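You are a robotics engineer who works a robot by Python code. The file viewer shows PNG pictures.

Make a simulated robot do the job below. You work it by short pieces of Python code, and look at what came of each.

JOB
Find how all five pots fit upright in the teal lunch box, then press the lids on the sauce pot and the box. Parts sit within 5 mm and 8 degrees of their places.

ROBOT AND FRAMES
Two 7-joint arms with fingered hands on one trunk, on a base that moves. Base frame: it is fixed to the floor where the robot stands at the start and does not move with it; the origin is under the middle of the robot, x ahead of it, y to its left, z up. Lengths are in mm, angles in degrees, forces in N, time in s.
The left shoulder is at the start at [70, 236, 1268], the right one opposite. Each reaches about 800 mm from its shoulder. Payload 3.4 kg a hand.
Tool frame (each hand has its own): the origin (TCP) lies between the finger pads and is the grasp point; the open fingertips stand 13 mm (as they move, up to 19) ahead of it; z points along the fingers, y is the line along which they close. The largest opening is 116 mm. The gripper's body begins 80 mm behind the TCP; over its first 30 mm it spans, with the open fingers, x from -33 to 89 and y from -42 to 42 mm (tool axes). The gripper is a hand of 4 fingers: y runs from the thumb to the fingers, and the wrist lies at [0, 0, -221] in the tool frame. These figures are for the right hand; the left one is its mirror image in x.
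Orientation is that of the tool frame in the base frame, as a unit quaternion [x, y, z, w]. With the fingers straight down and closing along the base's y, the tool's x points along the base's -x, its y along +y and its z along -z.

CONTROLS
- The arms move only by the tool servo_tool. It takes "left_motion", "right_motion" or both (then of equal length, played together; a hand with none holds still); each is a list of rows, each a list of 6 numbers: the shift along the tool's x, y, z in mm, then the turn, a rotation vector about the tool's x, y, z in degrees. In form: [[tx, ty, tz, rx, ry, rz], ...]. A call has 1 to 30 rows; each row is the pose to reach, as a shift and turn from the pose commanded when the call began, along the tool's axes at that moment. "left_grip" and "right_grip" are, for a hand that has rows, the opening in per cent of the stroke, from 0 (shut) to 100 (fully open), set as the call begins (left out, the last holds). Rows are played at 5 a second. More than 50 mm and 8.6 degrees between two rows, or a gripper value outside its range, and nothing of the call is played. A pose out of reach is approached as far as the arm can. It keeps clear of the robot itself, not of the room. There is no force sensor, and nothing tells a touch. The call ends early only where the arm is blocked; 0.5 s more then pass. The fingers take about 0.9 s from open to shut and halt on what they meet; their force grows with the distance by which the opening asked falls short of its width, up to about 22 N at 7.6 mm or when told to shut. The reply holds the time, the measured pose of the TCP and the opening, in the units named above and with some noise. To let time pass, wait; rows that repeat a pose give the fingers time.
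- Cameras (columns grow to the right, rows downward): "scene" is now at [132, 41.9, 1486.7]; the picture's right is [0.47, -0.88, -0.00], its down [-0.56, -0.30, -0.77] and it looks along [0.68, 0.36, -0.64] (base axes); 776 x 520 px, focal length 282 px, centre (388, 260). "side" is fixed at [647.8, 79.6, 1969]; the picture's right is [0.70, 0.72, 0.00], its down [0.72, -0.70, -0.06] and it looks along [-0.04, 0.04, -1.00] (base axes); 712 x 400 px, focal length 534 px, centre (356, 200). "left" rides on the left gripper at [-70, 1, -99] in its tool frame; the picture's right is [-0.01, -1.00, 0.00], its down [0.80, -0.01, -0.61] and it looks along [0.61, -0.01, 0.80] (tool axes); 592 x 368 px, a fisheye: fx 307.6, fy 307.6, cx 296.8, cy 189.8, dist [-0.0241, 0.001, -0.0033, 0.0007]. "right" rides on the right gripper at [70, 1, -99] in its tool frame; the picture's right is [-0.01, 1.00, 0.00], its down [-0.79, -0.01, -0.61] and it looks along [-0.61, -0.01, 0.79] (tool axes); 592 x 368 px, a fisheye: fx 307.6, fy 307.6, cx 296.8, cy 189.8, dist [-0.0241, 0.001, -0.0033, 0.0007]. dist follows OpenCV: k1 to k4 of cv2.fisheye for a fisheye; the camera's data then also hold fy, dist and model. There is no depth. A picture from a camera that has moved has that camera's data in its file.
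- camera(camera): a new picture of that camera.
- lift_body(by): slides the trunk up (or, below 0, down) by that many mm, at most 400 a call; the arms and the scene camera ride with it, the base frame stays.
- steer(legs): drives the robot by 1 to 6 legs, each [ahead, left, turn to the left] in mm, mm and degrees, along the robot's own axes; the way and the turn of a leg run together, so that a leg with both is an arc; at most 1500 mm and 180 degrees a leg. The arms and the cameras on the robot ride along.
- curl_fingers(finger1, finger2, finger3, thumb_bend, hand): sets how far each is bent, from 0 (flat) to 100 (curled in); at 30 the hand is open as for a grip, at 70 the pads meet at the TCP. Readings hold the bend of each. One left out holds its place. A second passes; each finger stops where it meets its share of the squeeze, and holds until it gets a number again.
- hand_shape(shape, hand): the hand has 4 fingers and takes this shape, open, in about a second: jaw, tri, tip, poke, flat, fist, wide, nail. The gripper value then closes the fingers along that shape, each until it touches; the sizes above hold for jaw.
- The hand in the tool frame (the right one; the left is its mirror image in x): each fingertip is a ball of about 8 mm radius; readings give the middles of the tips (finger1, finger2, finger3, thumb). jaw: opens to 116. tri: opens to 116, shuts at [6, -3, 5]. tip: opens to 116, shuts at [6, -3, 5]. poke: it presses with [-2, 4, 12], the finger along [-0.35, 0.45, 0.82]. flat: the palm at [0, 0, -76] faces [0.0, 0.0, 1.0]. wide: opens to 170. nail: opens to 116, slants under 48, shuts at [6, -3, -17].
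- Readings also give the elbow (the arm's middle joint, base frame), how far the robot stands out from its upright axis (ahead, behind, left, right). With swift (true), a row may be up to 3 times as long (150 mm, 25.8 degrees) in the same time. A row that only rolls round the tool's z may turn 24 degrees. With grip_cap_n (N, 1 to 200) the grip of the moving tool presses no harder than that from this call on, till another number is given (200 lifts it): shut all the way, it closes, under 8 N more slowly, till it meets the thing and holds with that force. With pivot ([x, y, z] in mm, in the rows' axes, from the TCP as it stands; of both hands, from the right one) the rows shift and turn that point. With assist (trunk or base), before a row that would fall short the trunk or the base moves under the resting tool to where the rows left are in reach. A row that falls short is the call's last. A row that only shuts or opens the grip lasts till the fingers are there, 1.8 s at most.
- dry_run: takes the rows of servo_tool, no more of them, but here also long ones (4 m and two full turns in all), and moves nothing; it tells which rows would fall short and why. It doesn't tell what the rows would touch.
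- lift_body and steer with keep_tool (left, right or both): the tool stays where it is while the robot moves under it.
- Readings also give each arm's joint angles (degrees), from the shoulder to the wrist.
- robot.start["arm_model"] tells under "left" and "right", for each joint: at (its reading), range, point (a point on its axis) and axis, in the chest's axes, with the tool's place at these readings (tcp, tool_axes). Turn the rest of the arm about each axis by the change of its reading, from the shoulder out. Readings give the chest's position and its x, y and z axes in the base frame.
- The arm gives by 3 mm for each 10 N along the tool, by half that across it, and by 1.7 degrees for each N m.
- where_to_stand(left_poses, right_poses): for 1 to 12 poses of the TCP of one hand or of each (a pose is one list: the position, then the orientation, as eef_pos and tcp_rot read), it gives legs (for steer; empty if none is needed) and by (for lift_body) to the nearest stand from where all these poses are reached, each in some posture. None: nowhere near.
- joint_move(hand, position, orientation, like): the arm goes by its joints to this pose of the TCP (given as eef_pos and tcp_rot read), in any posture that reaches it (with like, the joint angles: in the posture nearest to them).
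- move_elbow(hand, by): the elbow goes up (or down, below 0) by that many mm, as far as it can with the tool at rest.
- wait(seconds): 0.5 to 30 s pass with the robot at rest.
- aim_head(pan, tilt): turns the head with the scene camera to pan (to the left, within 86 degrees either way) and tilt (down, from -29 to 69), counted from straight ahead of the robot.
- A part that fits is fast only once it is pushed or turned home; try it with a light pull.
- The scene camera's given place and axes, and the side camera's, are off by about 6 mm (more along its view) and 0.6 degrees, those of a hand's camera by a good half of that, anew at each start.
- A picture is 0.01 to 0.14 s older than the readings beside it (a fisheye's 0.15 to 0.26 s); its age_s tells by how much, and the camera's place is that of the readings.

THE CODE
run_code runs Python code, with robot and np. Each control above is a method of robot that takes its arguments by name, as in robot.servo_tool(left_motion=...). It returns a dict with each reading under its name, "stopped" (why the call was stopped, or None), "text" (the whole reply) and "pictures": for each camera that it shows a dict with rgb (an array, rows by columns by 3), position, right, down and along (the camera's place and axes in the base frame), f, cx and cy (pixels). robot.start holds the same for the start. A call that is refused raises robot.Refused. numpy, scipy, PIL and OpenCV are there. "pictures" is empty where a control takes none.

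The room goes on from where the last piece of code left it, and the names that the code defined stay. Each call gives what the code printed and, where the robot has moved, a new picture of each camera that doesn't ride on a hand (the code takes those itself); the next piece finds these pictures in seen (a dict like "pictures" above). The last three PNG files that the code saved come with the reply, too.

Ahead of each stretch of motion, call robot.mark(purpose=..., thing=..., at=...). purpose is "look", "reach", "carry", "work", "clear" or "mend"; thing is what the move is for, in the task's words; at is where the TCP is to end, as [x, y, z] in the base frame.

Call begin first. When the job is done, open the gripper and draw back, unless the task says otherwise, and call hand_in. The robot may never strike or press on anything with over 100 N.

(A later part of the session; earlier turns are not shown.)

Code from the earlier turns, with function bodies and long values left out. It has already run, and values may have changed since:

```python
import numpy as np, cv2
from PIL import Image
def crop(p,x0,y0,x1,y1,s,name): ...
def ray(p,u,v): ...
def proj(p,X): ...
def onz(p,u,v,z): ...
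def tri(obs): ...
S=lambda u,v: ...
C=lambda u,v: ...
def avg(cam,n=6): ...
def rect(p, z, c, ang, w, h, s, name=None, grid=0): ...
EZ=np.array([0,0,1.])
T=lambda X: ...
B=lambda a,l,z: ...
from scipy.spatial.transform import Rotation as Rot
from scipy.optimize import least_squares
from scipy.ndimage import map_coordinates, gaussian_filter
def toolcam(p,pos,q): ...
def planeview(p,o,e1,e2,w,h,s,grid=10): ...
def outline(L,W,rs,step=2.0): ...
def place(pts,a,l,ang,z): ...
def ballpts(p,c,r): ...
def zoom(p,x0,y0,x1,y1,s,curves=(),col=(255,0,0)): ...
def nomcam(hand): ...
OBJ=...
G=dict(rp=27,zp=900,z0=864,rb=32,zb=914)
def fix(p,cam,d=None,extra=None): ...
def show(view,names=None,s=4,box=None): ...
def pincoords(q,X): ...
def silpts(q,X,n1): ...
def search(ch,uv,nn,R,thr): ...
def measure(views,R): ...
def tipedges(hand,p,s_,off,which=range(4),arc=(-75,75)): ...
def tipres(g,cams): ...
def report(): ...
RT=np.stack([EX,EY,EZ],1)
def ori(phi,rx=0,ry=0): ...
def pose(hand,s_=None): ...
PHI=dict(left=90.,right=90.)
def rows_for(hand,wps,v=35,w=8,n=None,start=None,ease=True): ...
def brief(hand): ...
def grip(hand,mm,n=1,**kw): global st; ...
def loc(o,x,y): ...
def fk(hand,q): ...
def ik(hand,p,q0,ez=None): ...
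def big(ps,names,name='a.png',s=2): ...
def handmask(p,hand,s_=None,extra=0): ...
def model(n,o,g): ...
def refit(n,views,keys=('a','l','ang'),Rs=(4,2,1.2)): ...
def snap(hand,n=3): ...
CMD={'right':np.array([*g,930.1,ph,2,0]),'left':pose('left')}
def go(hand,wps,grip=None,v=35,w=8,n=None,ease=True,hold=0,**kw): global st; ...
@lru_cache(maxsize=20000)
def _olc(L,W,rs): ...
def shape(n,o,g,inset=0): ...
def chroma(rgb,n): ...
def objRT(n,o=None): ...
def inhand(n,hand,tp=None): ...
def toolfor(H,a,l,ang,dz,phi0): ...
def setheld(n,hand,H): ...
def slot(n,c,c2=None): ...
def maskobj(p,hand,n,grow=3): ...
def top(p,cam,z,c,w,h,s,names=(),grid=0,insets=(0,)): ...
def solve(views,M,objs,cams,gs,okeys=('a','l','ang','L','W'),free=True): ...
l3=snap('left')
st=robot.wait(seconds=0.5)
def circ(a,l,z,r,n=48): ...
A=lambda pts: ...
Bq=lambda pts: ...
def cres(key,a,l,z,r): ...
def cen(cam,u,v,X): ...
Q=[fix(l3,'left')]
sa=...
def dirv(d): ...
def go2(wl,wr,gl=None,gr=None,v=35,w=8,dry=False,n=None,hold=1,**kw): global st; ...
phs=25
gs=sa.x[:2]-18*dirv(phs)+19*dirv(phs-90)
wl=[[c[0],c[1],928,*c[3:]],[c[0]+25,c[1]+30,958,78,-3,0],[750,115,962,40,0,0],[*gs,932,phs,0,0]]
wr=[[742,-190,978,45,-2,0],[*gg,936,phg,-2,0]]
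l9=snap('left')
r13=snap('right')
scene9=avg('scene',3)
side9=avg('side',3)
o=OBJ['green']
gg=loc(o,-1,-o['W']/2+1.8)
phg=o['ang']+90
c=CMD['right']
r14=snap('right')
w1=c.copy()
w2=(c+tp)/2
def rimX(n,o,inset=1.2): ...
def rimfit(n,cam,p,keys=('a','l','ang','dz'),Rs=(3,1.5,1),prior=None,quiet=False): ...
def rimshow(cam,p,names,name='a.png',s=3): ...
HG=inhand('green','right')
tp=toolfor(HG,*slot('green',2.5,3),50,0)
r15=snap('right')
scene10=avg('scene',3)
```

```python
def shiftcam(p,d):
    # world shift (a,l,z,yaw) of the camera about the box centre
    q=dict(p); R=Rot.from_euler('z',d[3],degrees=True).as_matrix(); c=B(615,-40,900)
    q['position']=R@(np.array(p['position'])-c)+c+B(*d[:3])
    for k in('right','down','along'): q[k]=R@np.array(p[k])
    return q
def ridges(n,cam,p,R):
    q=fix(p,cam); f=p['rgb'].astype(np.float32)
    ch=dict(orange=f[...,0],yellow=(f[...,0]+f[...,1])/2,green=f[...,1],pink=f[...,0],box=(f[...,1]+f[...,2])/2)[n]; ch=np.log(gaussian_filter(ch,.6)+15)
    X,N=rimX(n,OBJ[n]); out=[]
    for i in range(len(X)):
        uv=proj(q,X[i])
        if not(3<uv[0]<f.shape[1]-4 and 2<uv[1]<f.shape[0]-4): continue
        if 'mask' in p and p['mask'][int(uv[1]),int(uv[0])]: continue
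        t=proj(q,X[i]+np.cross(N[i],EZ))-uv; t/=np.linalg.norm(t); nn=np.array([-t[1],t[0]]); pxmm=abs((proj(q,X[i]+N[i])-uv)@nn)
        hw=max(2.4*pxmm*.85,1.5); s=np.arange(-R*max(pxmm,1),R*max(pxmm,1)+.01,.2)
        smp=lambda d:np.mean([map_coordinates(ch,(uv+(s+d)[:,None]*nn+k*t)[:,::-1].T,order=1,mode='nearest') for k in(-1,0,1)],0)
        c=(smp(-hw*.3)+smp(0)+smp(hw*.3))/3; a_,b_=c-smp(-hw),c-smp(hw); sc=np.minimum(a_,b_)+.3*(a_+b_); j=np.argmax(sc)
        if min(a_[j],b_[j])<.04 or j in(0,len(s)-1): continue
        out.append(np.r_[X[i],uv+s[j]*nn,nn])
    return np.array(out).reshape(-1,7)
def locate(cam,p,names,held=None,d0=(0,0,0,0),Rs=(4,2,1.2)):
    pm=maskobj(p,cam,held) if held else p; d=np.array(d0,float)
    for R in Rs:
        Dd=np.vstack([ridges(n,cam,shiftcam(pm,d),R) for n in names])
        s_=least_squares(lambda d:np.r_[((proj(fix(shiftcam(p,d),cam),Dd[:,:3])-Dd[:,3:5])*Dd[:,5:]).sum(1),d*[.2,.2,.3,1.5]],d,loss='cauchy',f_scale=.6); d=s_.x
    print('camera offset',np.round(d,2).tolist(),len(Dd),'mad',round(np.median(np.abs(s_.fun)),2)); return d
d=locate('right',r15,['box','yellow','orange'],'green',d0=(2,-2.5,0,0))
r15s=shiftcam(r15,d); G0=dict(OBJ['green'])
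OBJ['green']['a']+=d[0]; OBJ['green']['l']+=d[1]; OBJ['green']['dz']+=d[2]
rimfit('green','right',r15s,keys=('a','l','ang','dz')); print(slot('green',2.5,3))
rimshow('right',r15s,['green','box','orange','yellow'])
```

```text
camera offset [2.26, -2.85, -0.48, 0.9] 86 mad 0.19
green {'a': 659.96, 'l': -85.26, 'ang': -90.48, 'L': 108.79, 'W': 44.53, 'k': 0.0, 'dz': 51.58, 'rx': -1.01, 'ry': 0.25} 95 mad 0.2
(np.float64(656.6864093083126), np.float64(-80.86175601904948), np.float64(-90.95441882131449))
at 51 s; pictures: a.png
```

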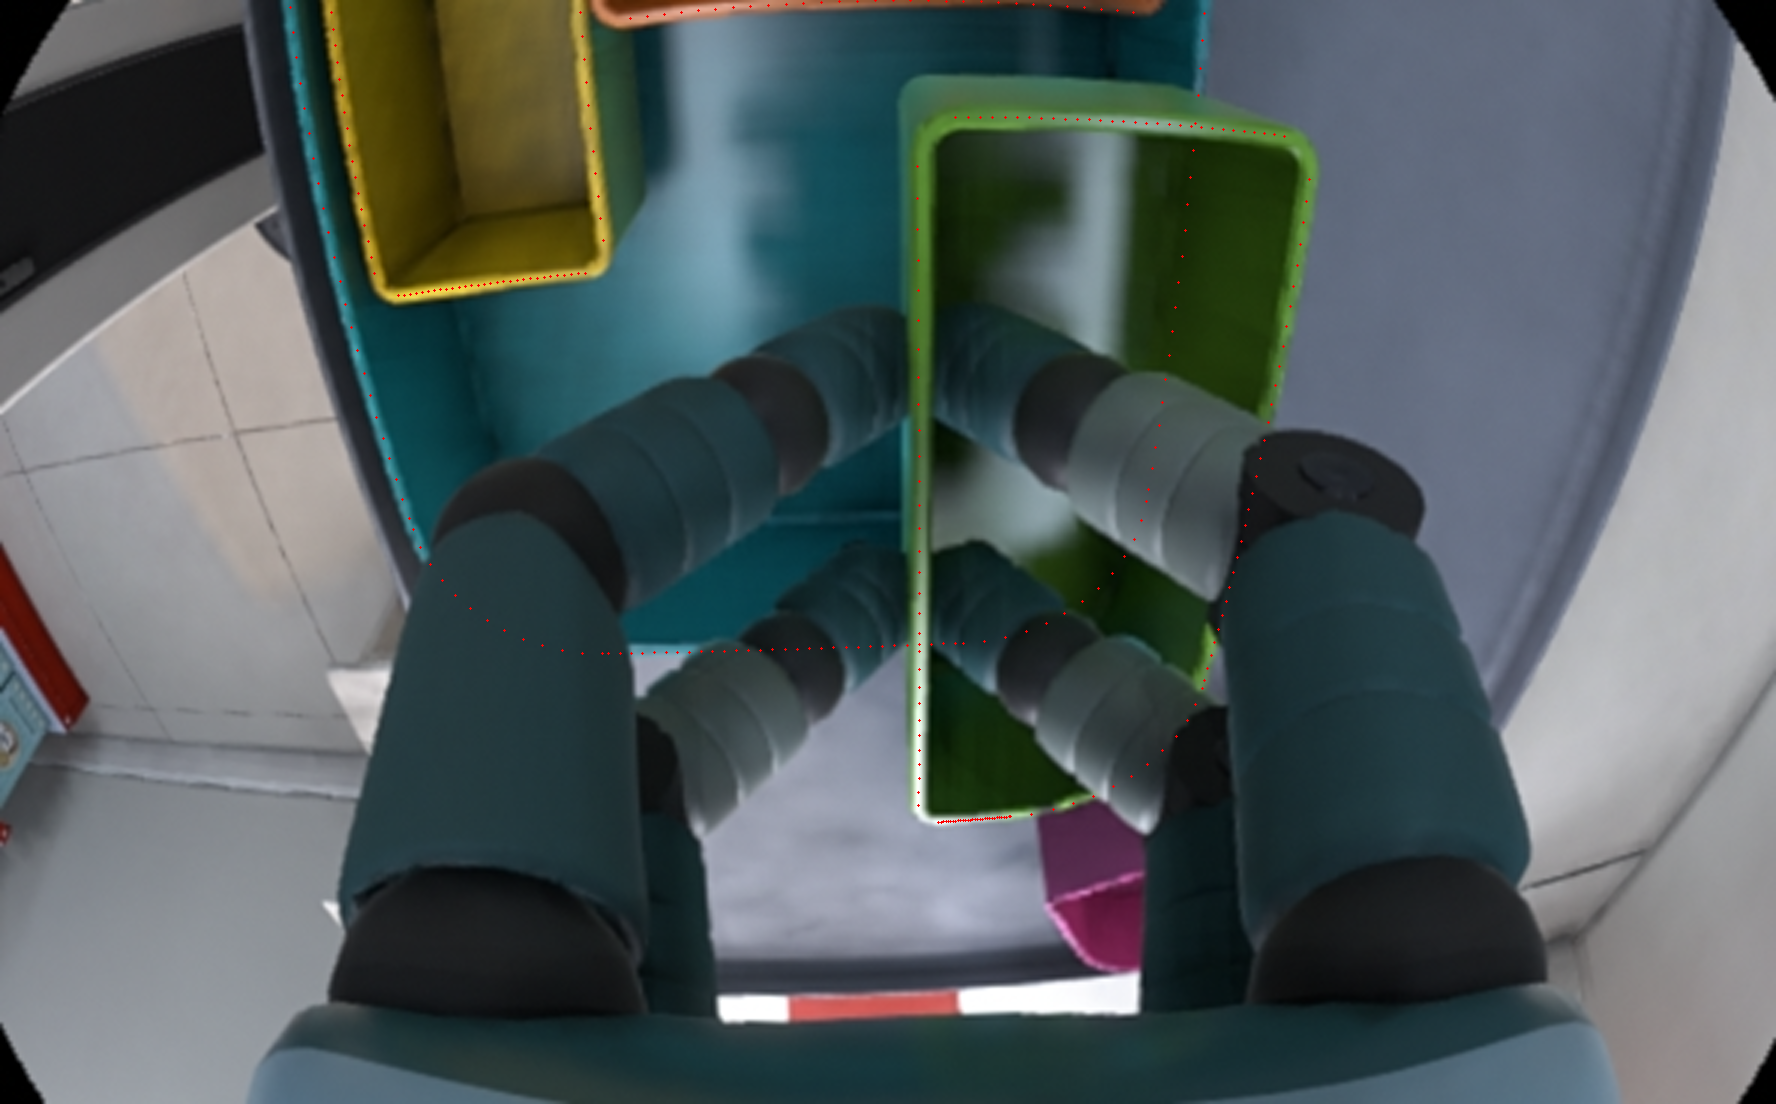

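```python
def settle(hand):
    global st
    st=robot.wait(seconds=0.5); brief(hand); return snap(hand)
def heldcheck(n,hand,H,others,p,keys=('a','l','ang','dz')):
    setheld(n,hand,H); rimfit(n,hand,p,keys=keys,quiet=True); H=inhand(n,hand)
    d=locate(hand,p,others,n); ps=shiftcam(p,d)
    OBJ[n]['a']+=d[0]; OBJ[n]['l']+=d[1]; OBJ[n]['dz']+=d[2]; OBJ[n]['ang']+=d[3]
    rimfit(n,hand,ps,keys=keys); return H,ps
r16=settle('right')
HG,r16s=heldcheck('green','right',HG,['box','yellow','orange'],r16); print(slot('green',2.5,3))
rimshow('right',r16s,['green','box','orange','yellow'])
```

```text
right pose [637.62, -83.65, 942.2, -1.93, -2.45, -0.03] gap 0.0 joints [54.9, 29.5, -71.4, 109.6, 58.8, -98.5, 74.4] stopped None t 51.4
camera offset [1.93, -1.62, -0.87, 0.0] 91 mad 0.22
green {'a': 659.05, 'l': -84.68, 'ang': -91.14, 'L': 108.79, 'W': 44.53, 'k': 0.0, 'dz': 51.28, 'rx': 0.18, 'ry': 0.18} 94 mad 0.23
(np.float64(656.6864093083126), np.float64(-80.86175601904948), np.float64(-90.95441882131449))
at 51 s; pictures: scene, side, a.png
```

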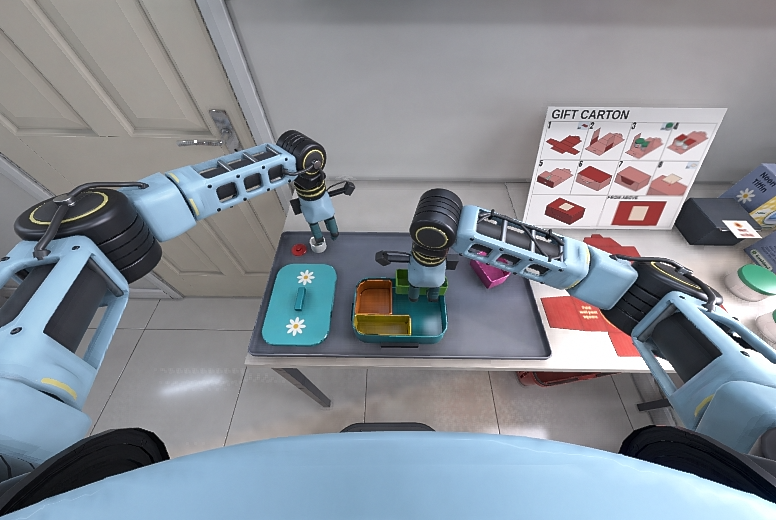

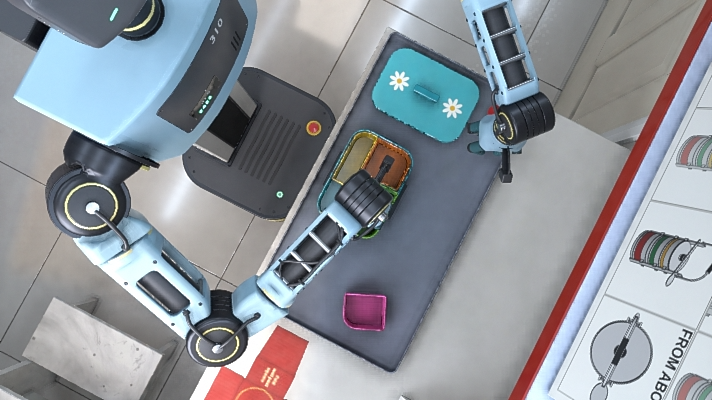

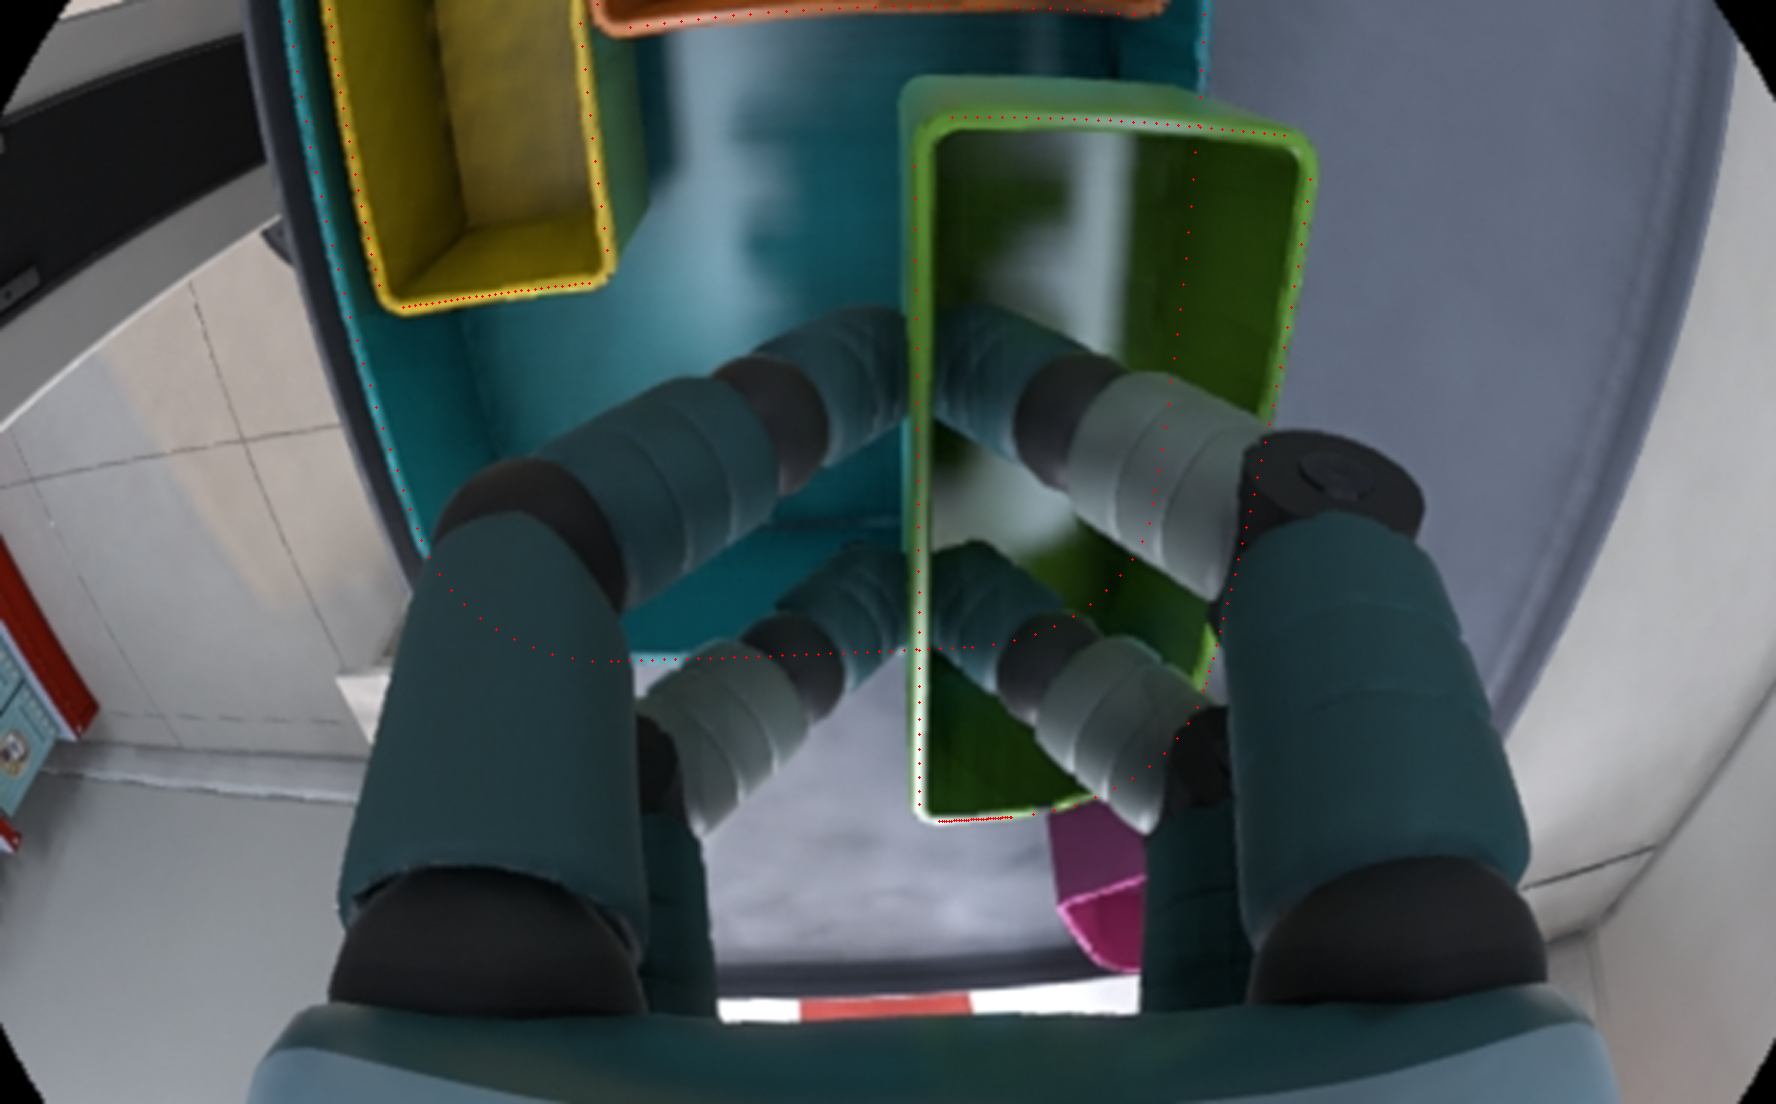

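```python
tp=CMD['right']+np.array([-2.0,3.7,-43.5,0.2,0,0]); t1=tp.copy(); t1[2]=CMD['right'][2]-5
go('right',[t1,tp],v=13,hold=3)
r17=snap('right')
HG,r17s=heldcheck('green','right',HG,['box','yellow','orange'],r17); print(slot('green',1,1))
Image.fromarray(top(r17s,'right',907.4,(616,-40),220,160,8,['box','green','yellow'])).save('a.png')
```

```text
right pose [635.27, -78.1, 898.6, -1.35, -2.29, -0.02] gap 0.0 joints [51.4, 28.6, -74.5, 105.9, 54.2, -93.4, 72.7] stopped None t 53.3
   meas-cmd [0.57, 0.45, 0.24, 0.1, -0.02, 0.2] chest [227.7, 59.6, 1267.5]
camera offset [0.98, -2.29, -1.35, -0.12] 119 mad 0.64
green {'a': 656.13, 'l': -81.34, 'ang': -90.52, 'L': 108.79, 'W': 44.53, 'k': 0.0, 'dz': 6.84, 'rx': 0.02, 'ry': 0.2} 95 mad 0.21
(np.float64(658.6611463632871), np.float64(-82.39486187440016), np.float64(-90.95441882131449))
at 53 s; pictures: scene, side, a.png
```

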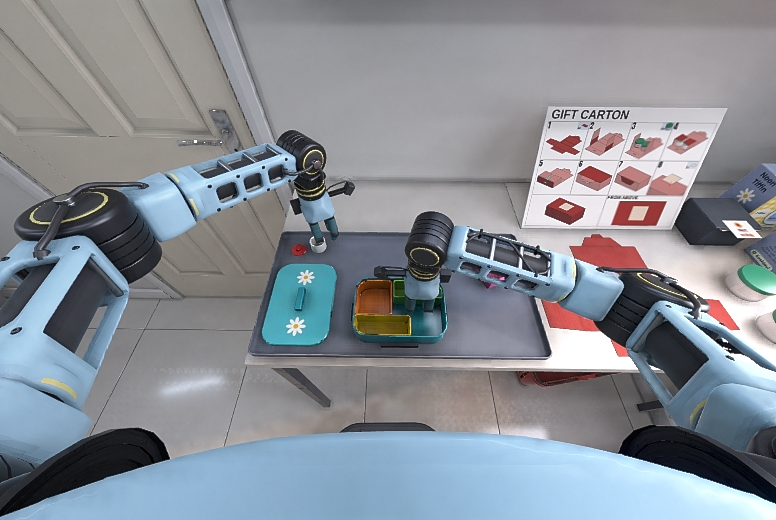

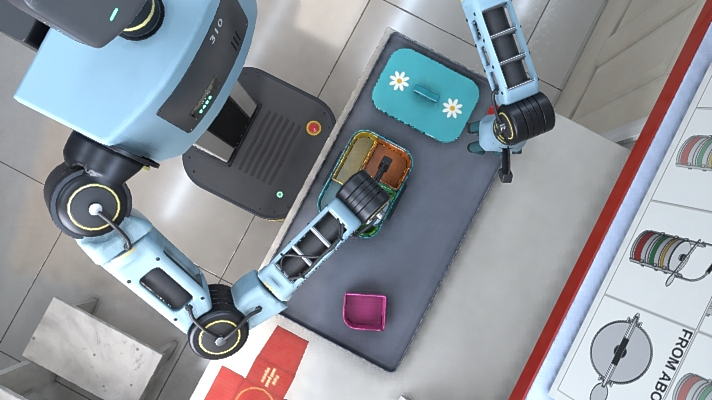

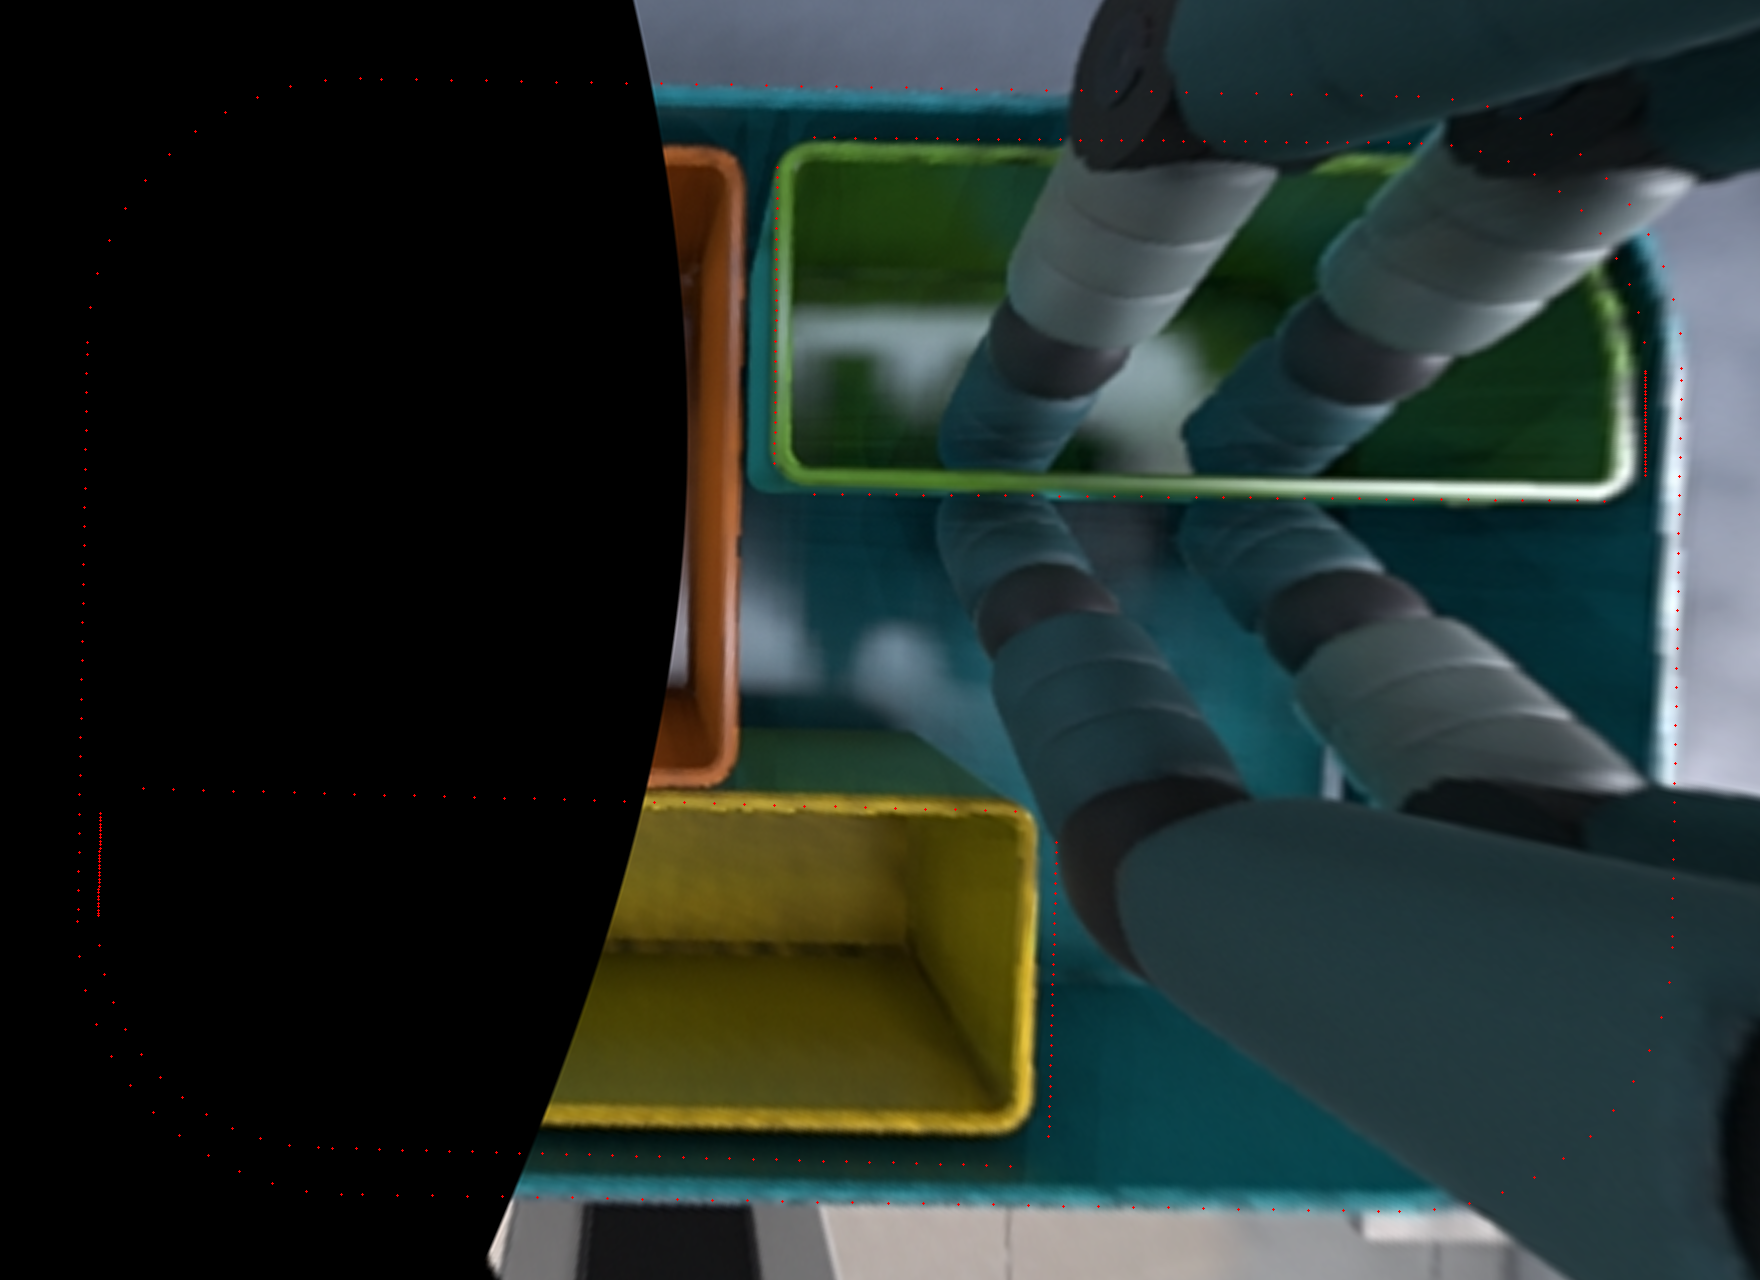

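```python
tp=CMD['right']+np.array([2.6,-1.1,-4.0,-0.5,0,0])
go('right',[tp],n=2)
robot.mark(purpose='clear',thing='green pot',at=B(tp[0],tp[1],935).tolist())
grip('right',15)
r18=snap('right')
d=locate('right',r18,['box','yellow','orange'],d0=(1,-2,-1,0)); r18s=shiftcam(r18,d)
OBJ['green'].update(a=658.4,l=-82.3,dz=4,rx=0,ry=0,ang=-91)
rimfit('green','right',r18s); print(slot('green',1,1))
Image.fromarray(top(r18s,'right',904,(616,-40),220,160,7,['green','yellow','orange'])).save('a.png')
# sauce pot as the waiting left hand sees it
l10=snap('left'); q=fix(l10,'left')
cs=[proj(q,circ(sa.x[0],sa.x[1],sa.x[2],sa.x[3])),proj(q,circ(sa.x[0],sa.x[1],sa.x[2],sa.x[3]-2.4)),proj(q,circ(sa.x[0],sa.x[1],865,sa.x[3]))]
Image.fromarray(zoom(l10,210,90,330,230,8,cs)).save('b.png')
```

```text
right pose [637.64, -78.59, 896.1, -1.84, -2.29, -0.01] gap 0.0 joints [51.2, 28.4, -74.5, 104.9, 54.0, -93.0, 72.6] stopped None t 54.0
   meas-cmd [0.34, 1.07, 1.74, 0.12, -0.02, 0.21] chest [227.3, 59.6, 1267.5]
right pose [639.19, -79.63, 895.3, -1.84, -2.29, -0.01] gap 16.5 joints [51.1, 28.4, -74.6, 104.8, 53.9, -92.9, 72.5] stopped None t 55.2
[[18.9, 16.0, 5.0], [-18.4, 16.6, 5.1], [-18.6, -15.0, 4.7], [18.9, -15.4, 3.3]] [65.0, 65.0, 65.0, 64.0]
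camera offset [0.8, -0.94, -2.19, 0.11] 113 mad 0.55
green {'a': 658.42, 'l': -81.06, 'ang': -90.98, 'L': 108.79, 'W': 44.53, 'k': 0.0, 'dz': 2.99, 'rx': 0.0, 'ry': 0.0} 105 mad 0.2
(np.float64(658.6611463632871), np.float64(-82.39486187440016), np.float64(-90.95441882131449))
at 55 s; pictures: scene, side, a.png, b.png
```

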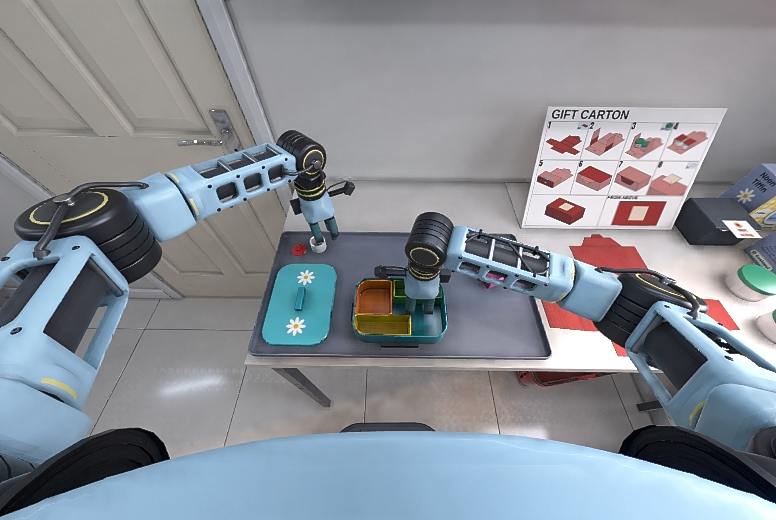

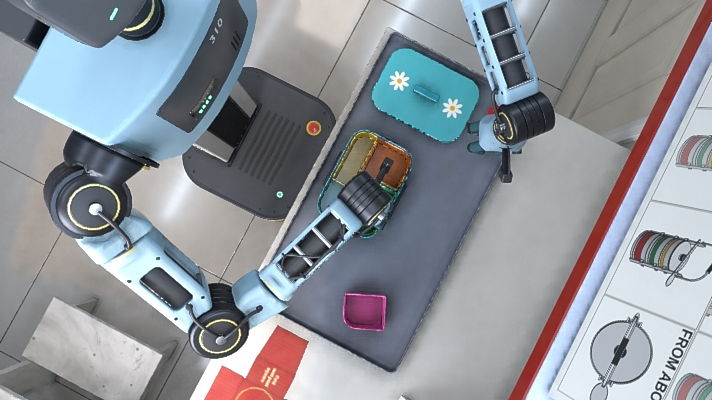

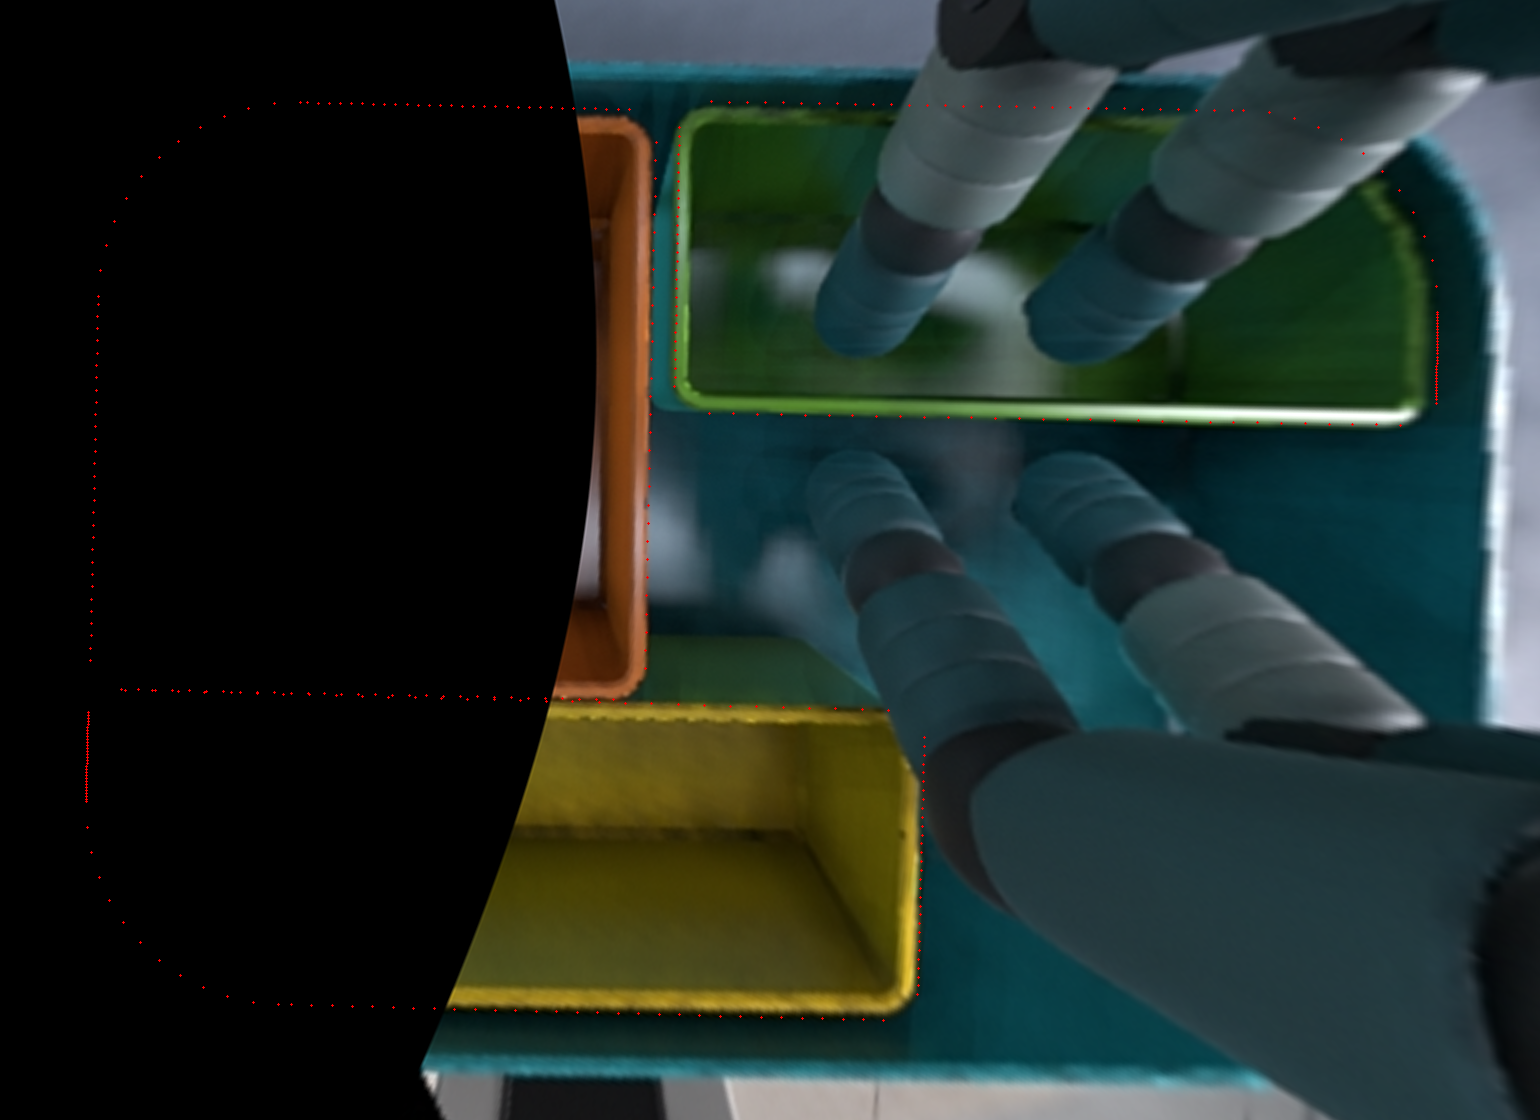

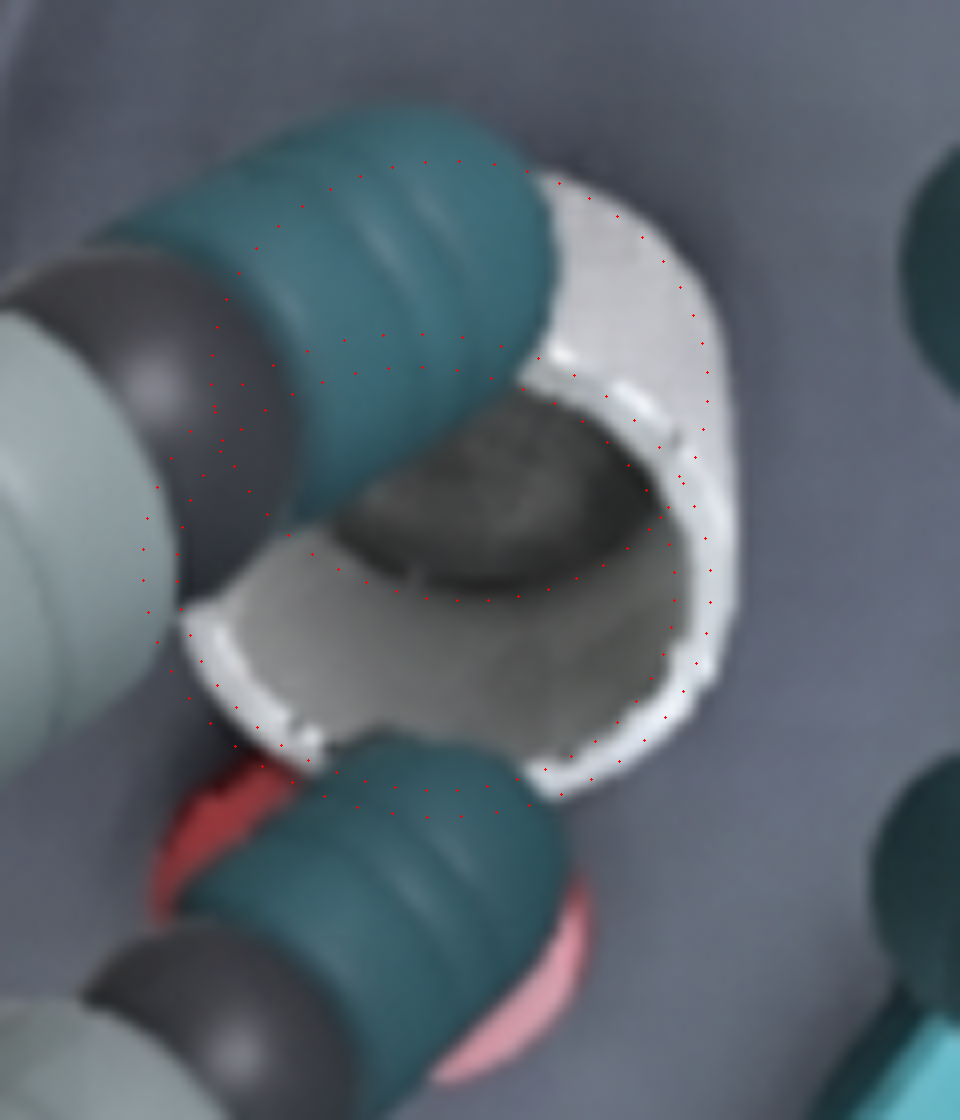

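```python
OBJ['yellow']['dz']=3; OBJ['orange'].update(dz=3,a=638.3)
Cq=lambda pts:[(210+(u+.5)/8-.5,90+(v+.5)/8-.5) for u,v in pts]
ro=Cq([(183,625),(205,690),(250,745),(310,775),(555,800),(640,760),(700,700),(735,620),(738,540),(700,440),(630,380),(560,348)])
ri=Cq([(235,620),(270,690),(560,762),(640,715),(680,650),(693,570),(665,490),(610,425),(530,388)])
bo=Cq([(545,172),(620,205),(690,265),(722,335)])
def cr(q,pts,a,l,z,r): return [np.hypot(*(T(onz(q,u,v,z))[:2]-[a,l]))-r for u,v in pts]
q=fix(l10,'left')
def f(x):
    Q[0]=shiftcam(fix(l3,'left'),[*x[6:9],0])
    return np.r_[cr(q,ro,*x[:4]),cr(q,ri,*x[:3],x[5]),cr(q,bo,x[0],x[1],x[4],x[3]),cres('rim',*x[:4]),cres('bot',x[0],x[1],x[4],x[3]),np.array(cen('side',379,553,x[:3])+cen('scene',550,377,x[:3]))*.2,x[6:9]*.4,(x[4]-864.8)]
sb=least_squares(f,[*sa.x,16.5,0,0,0]); print(np.round(sb.x,2).tolist(),np.std(sb.fun))
SP=sb.x[:6].copy()
o=OBJ['pink']; print(o, slot('pink',1,1))
```

```text
[802.92, 167.33, 892.19, 19.44, 865.19, 16.15, -3.17, -0.27, -0.82] 0.3569563856757512
{'a': np.float64(728.4126736813927), 'l': np.float64(-267.86773302979947), 'ang': np.float64(-66.92398565653603), 'L': np.float64(69.42441277103548), 'W': np.float64(84.60507846622234), 'k': 3} (np.float64(590.4757614184267), np.float64(-100.94605297990705), np.float64(-90.95441882131449))
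at 55 s; pictures: none, as the robot has not moved
```

```python
gs=SP[:2]-17.7*dirv(phs)+19*dirv(phs-90); print(gs,pose('left')-CMD['left'])
gs=gs-(pose('left')-CMD['left'])[:2]*.7
c=CMD['right']; o=OBJ['pink']; gp=loc(o,-o['L']/2+1.4,4); php=o['ang']+180
wr=[[c[0],c[1],930,*c[3:]],[c[0]+18,c[1]-35,955,22,-1,0],[*gp,934,php,2.5,0]]
wl=[[*gs,915,phs,0,0],[*gs,890,phs,0,0]]
go2(wl,wr,dry=True)
robot.mark(purpose='reach',thing='sauce pot',at=B(*gs,890).tolist())
go2(wl,wr,gl=12.5,hold=0)
grip('left',0,grip_cap_n=16)
l11=snap('left'); r19=snap('right'); scene11=avg('scene',3); side11=avg('side',3)
PK0=dict(OBJ['pink']); rimfit('pink','right',r19)
q=fix(l11,'left'); cs=[proj(q,circ(*SP[:4])),proj(q,circ(SP[0],SP[1],865,SP[3]))]
Image.fromarray(np.vstack([zoom(l11,0,0,592,368,2,cs),zoom(r19,0,0,592,368,2,[proj(fix(r19,'right'),rimX('pink',OBJ['pink'])[0])])])).save('a.png')
Image.fromarray(top(side11,'side',905,(616,-40),220,160,7,['box','yellow','orange','green'])).save('b.png')
```

```text
[794.9 142.6] [-0.1 -0.5 -0.8 -0.   0.1 -0.3]
[[ 796.4  142.8  931.1   25.   637.3  -79.7  906.1   -2. ]
 [ 796.1  142.9  929.2   25.   637.3  -79.7  931.1   -1.9]
 [ 795.8  142.9  926.6   25.   642.9  -90.5  946.6    5.4]
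 [ 795.5  142.9  924.    25.   648.6 -101.7  952.3   13. ]
 [ 795.3  143.   921.4   25.   654.3 -112.7  954.9   20.6]
 [ 795.1  143.   918.8   25.   659.9 -123.5  955.    28.3]
 [ 795.   143.   916.2   25.   665.4 -134.1  954.9   35.9]
 [ 795.   143.   913.6   25.   670.9 -144.7  954.7   43.6]
 [ 795.   143.   911.    25.   676.4 -155.1  954.3   51.2]
 [ 795.   143.   908.4   25.   681.8 -165.5  953.6   58.8]
 [ 795.   143.   905.8   25.   687.2 -175.8  952.6   66.5]
 [ 795.   143.   903.2   25.   692.6 -186.   951.1   74.1]
 [ 795.   143.   900.7   25.   697.9 -196.   949.1   81.7]
 [ 795.   143.   898.1   25.   703.1 -205.9  946.5   89.4]
 [ 795.   143.   895.5   25.   708.3 -215.7  943.3   97. ]
 [ 795.   143.   892.9   25.   713.5 -225.3  939.3  104.7]
 [ 795.   143.   890.9   25.   717.3 -232.4  935.8  110.4]
 [ 795.   143.   890.    25.   719.  -235.7  934.   113.1]]
every row is in reach
left fingertips at the last pose, as now bent (base frame): [[733.0, 385.0, 885.0], [707.0, 412.0, 885.0], [684.0, 390.0, 886.0], [710.0, 363.0, 885.0]]
right fingertips at the last pose, as now bent (base frame): [[732.0, 5.0, 929.0], [761.0, 30.0, 929.0], [781.0, 7.0, 930.0], [753.0, -19.0, 931.0]]
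left pose [794.94, 142.38, 889.8, 24.99, 0.12, -0.3] gap 13.6 joints [74.1, 25.0, -92.5, 63.4, -99.0, 75.1, -115.1] stopped None t 59.3
   meas-cmd [-0.04, -0.6, -0.2, -0.01, 0.12, -0.3]
right pose [719.31, -237.54, 933.7, 113.13, 2.34, -0.34] gap 16.5 joints [65.3, 47.8, -77.6, 97.2, 70.6, -86.4, -64.6] stopped None t 59.3
   meas-cmd [0.27, -1.88, -0.3, 0.05, -0.16, -0.34]
left pose [795.35, 142.04, 889.5, 24.99, 0.12, -0.3] gap 0.0 joints [74.1, 24.8, -92.5, 63.3, -99.0, 75.1, -115.1] stopped None t 60.5
[[-18.9, 4.4, 5.5], [18.9, 6.1, 5.4], [19.3, -6.4, 5.1], [-18.3, -6.3, 2.8]] [72.0, 71.0, 70.0, 72.0]
pink {'a': 728.38, 'l': -269.2, 'ang': -67.35, 'L': 69.42, 'W': 84.61, 'k': 3.0, 'dz': -1.0} 90 mad 0.29
at 61 s; pictures: scene, side, a.png, b.png
```

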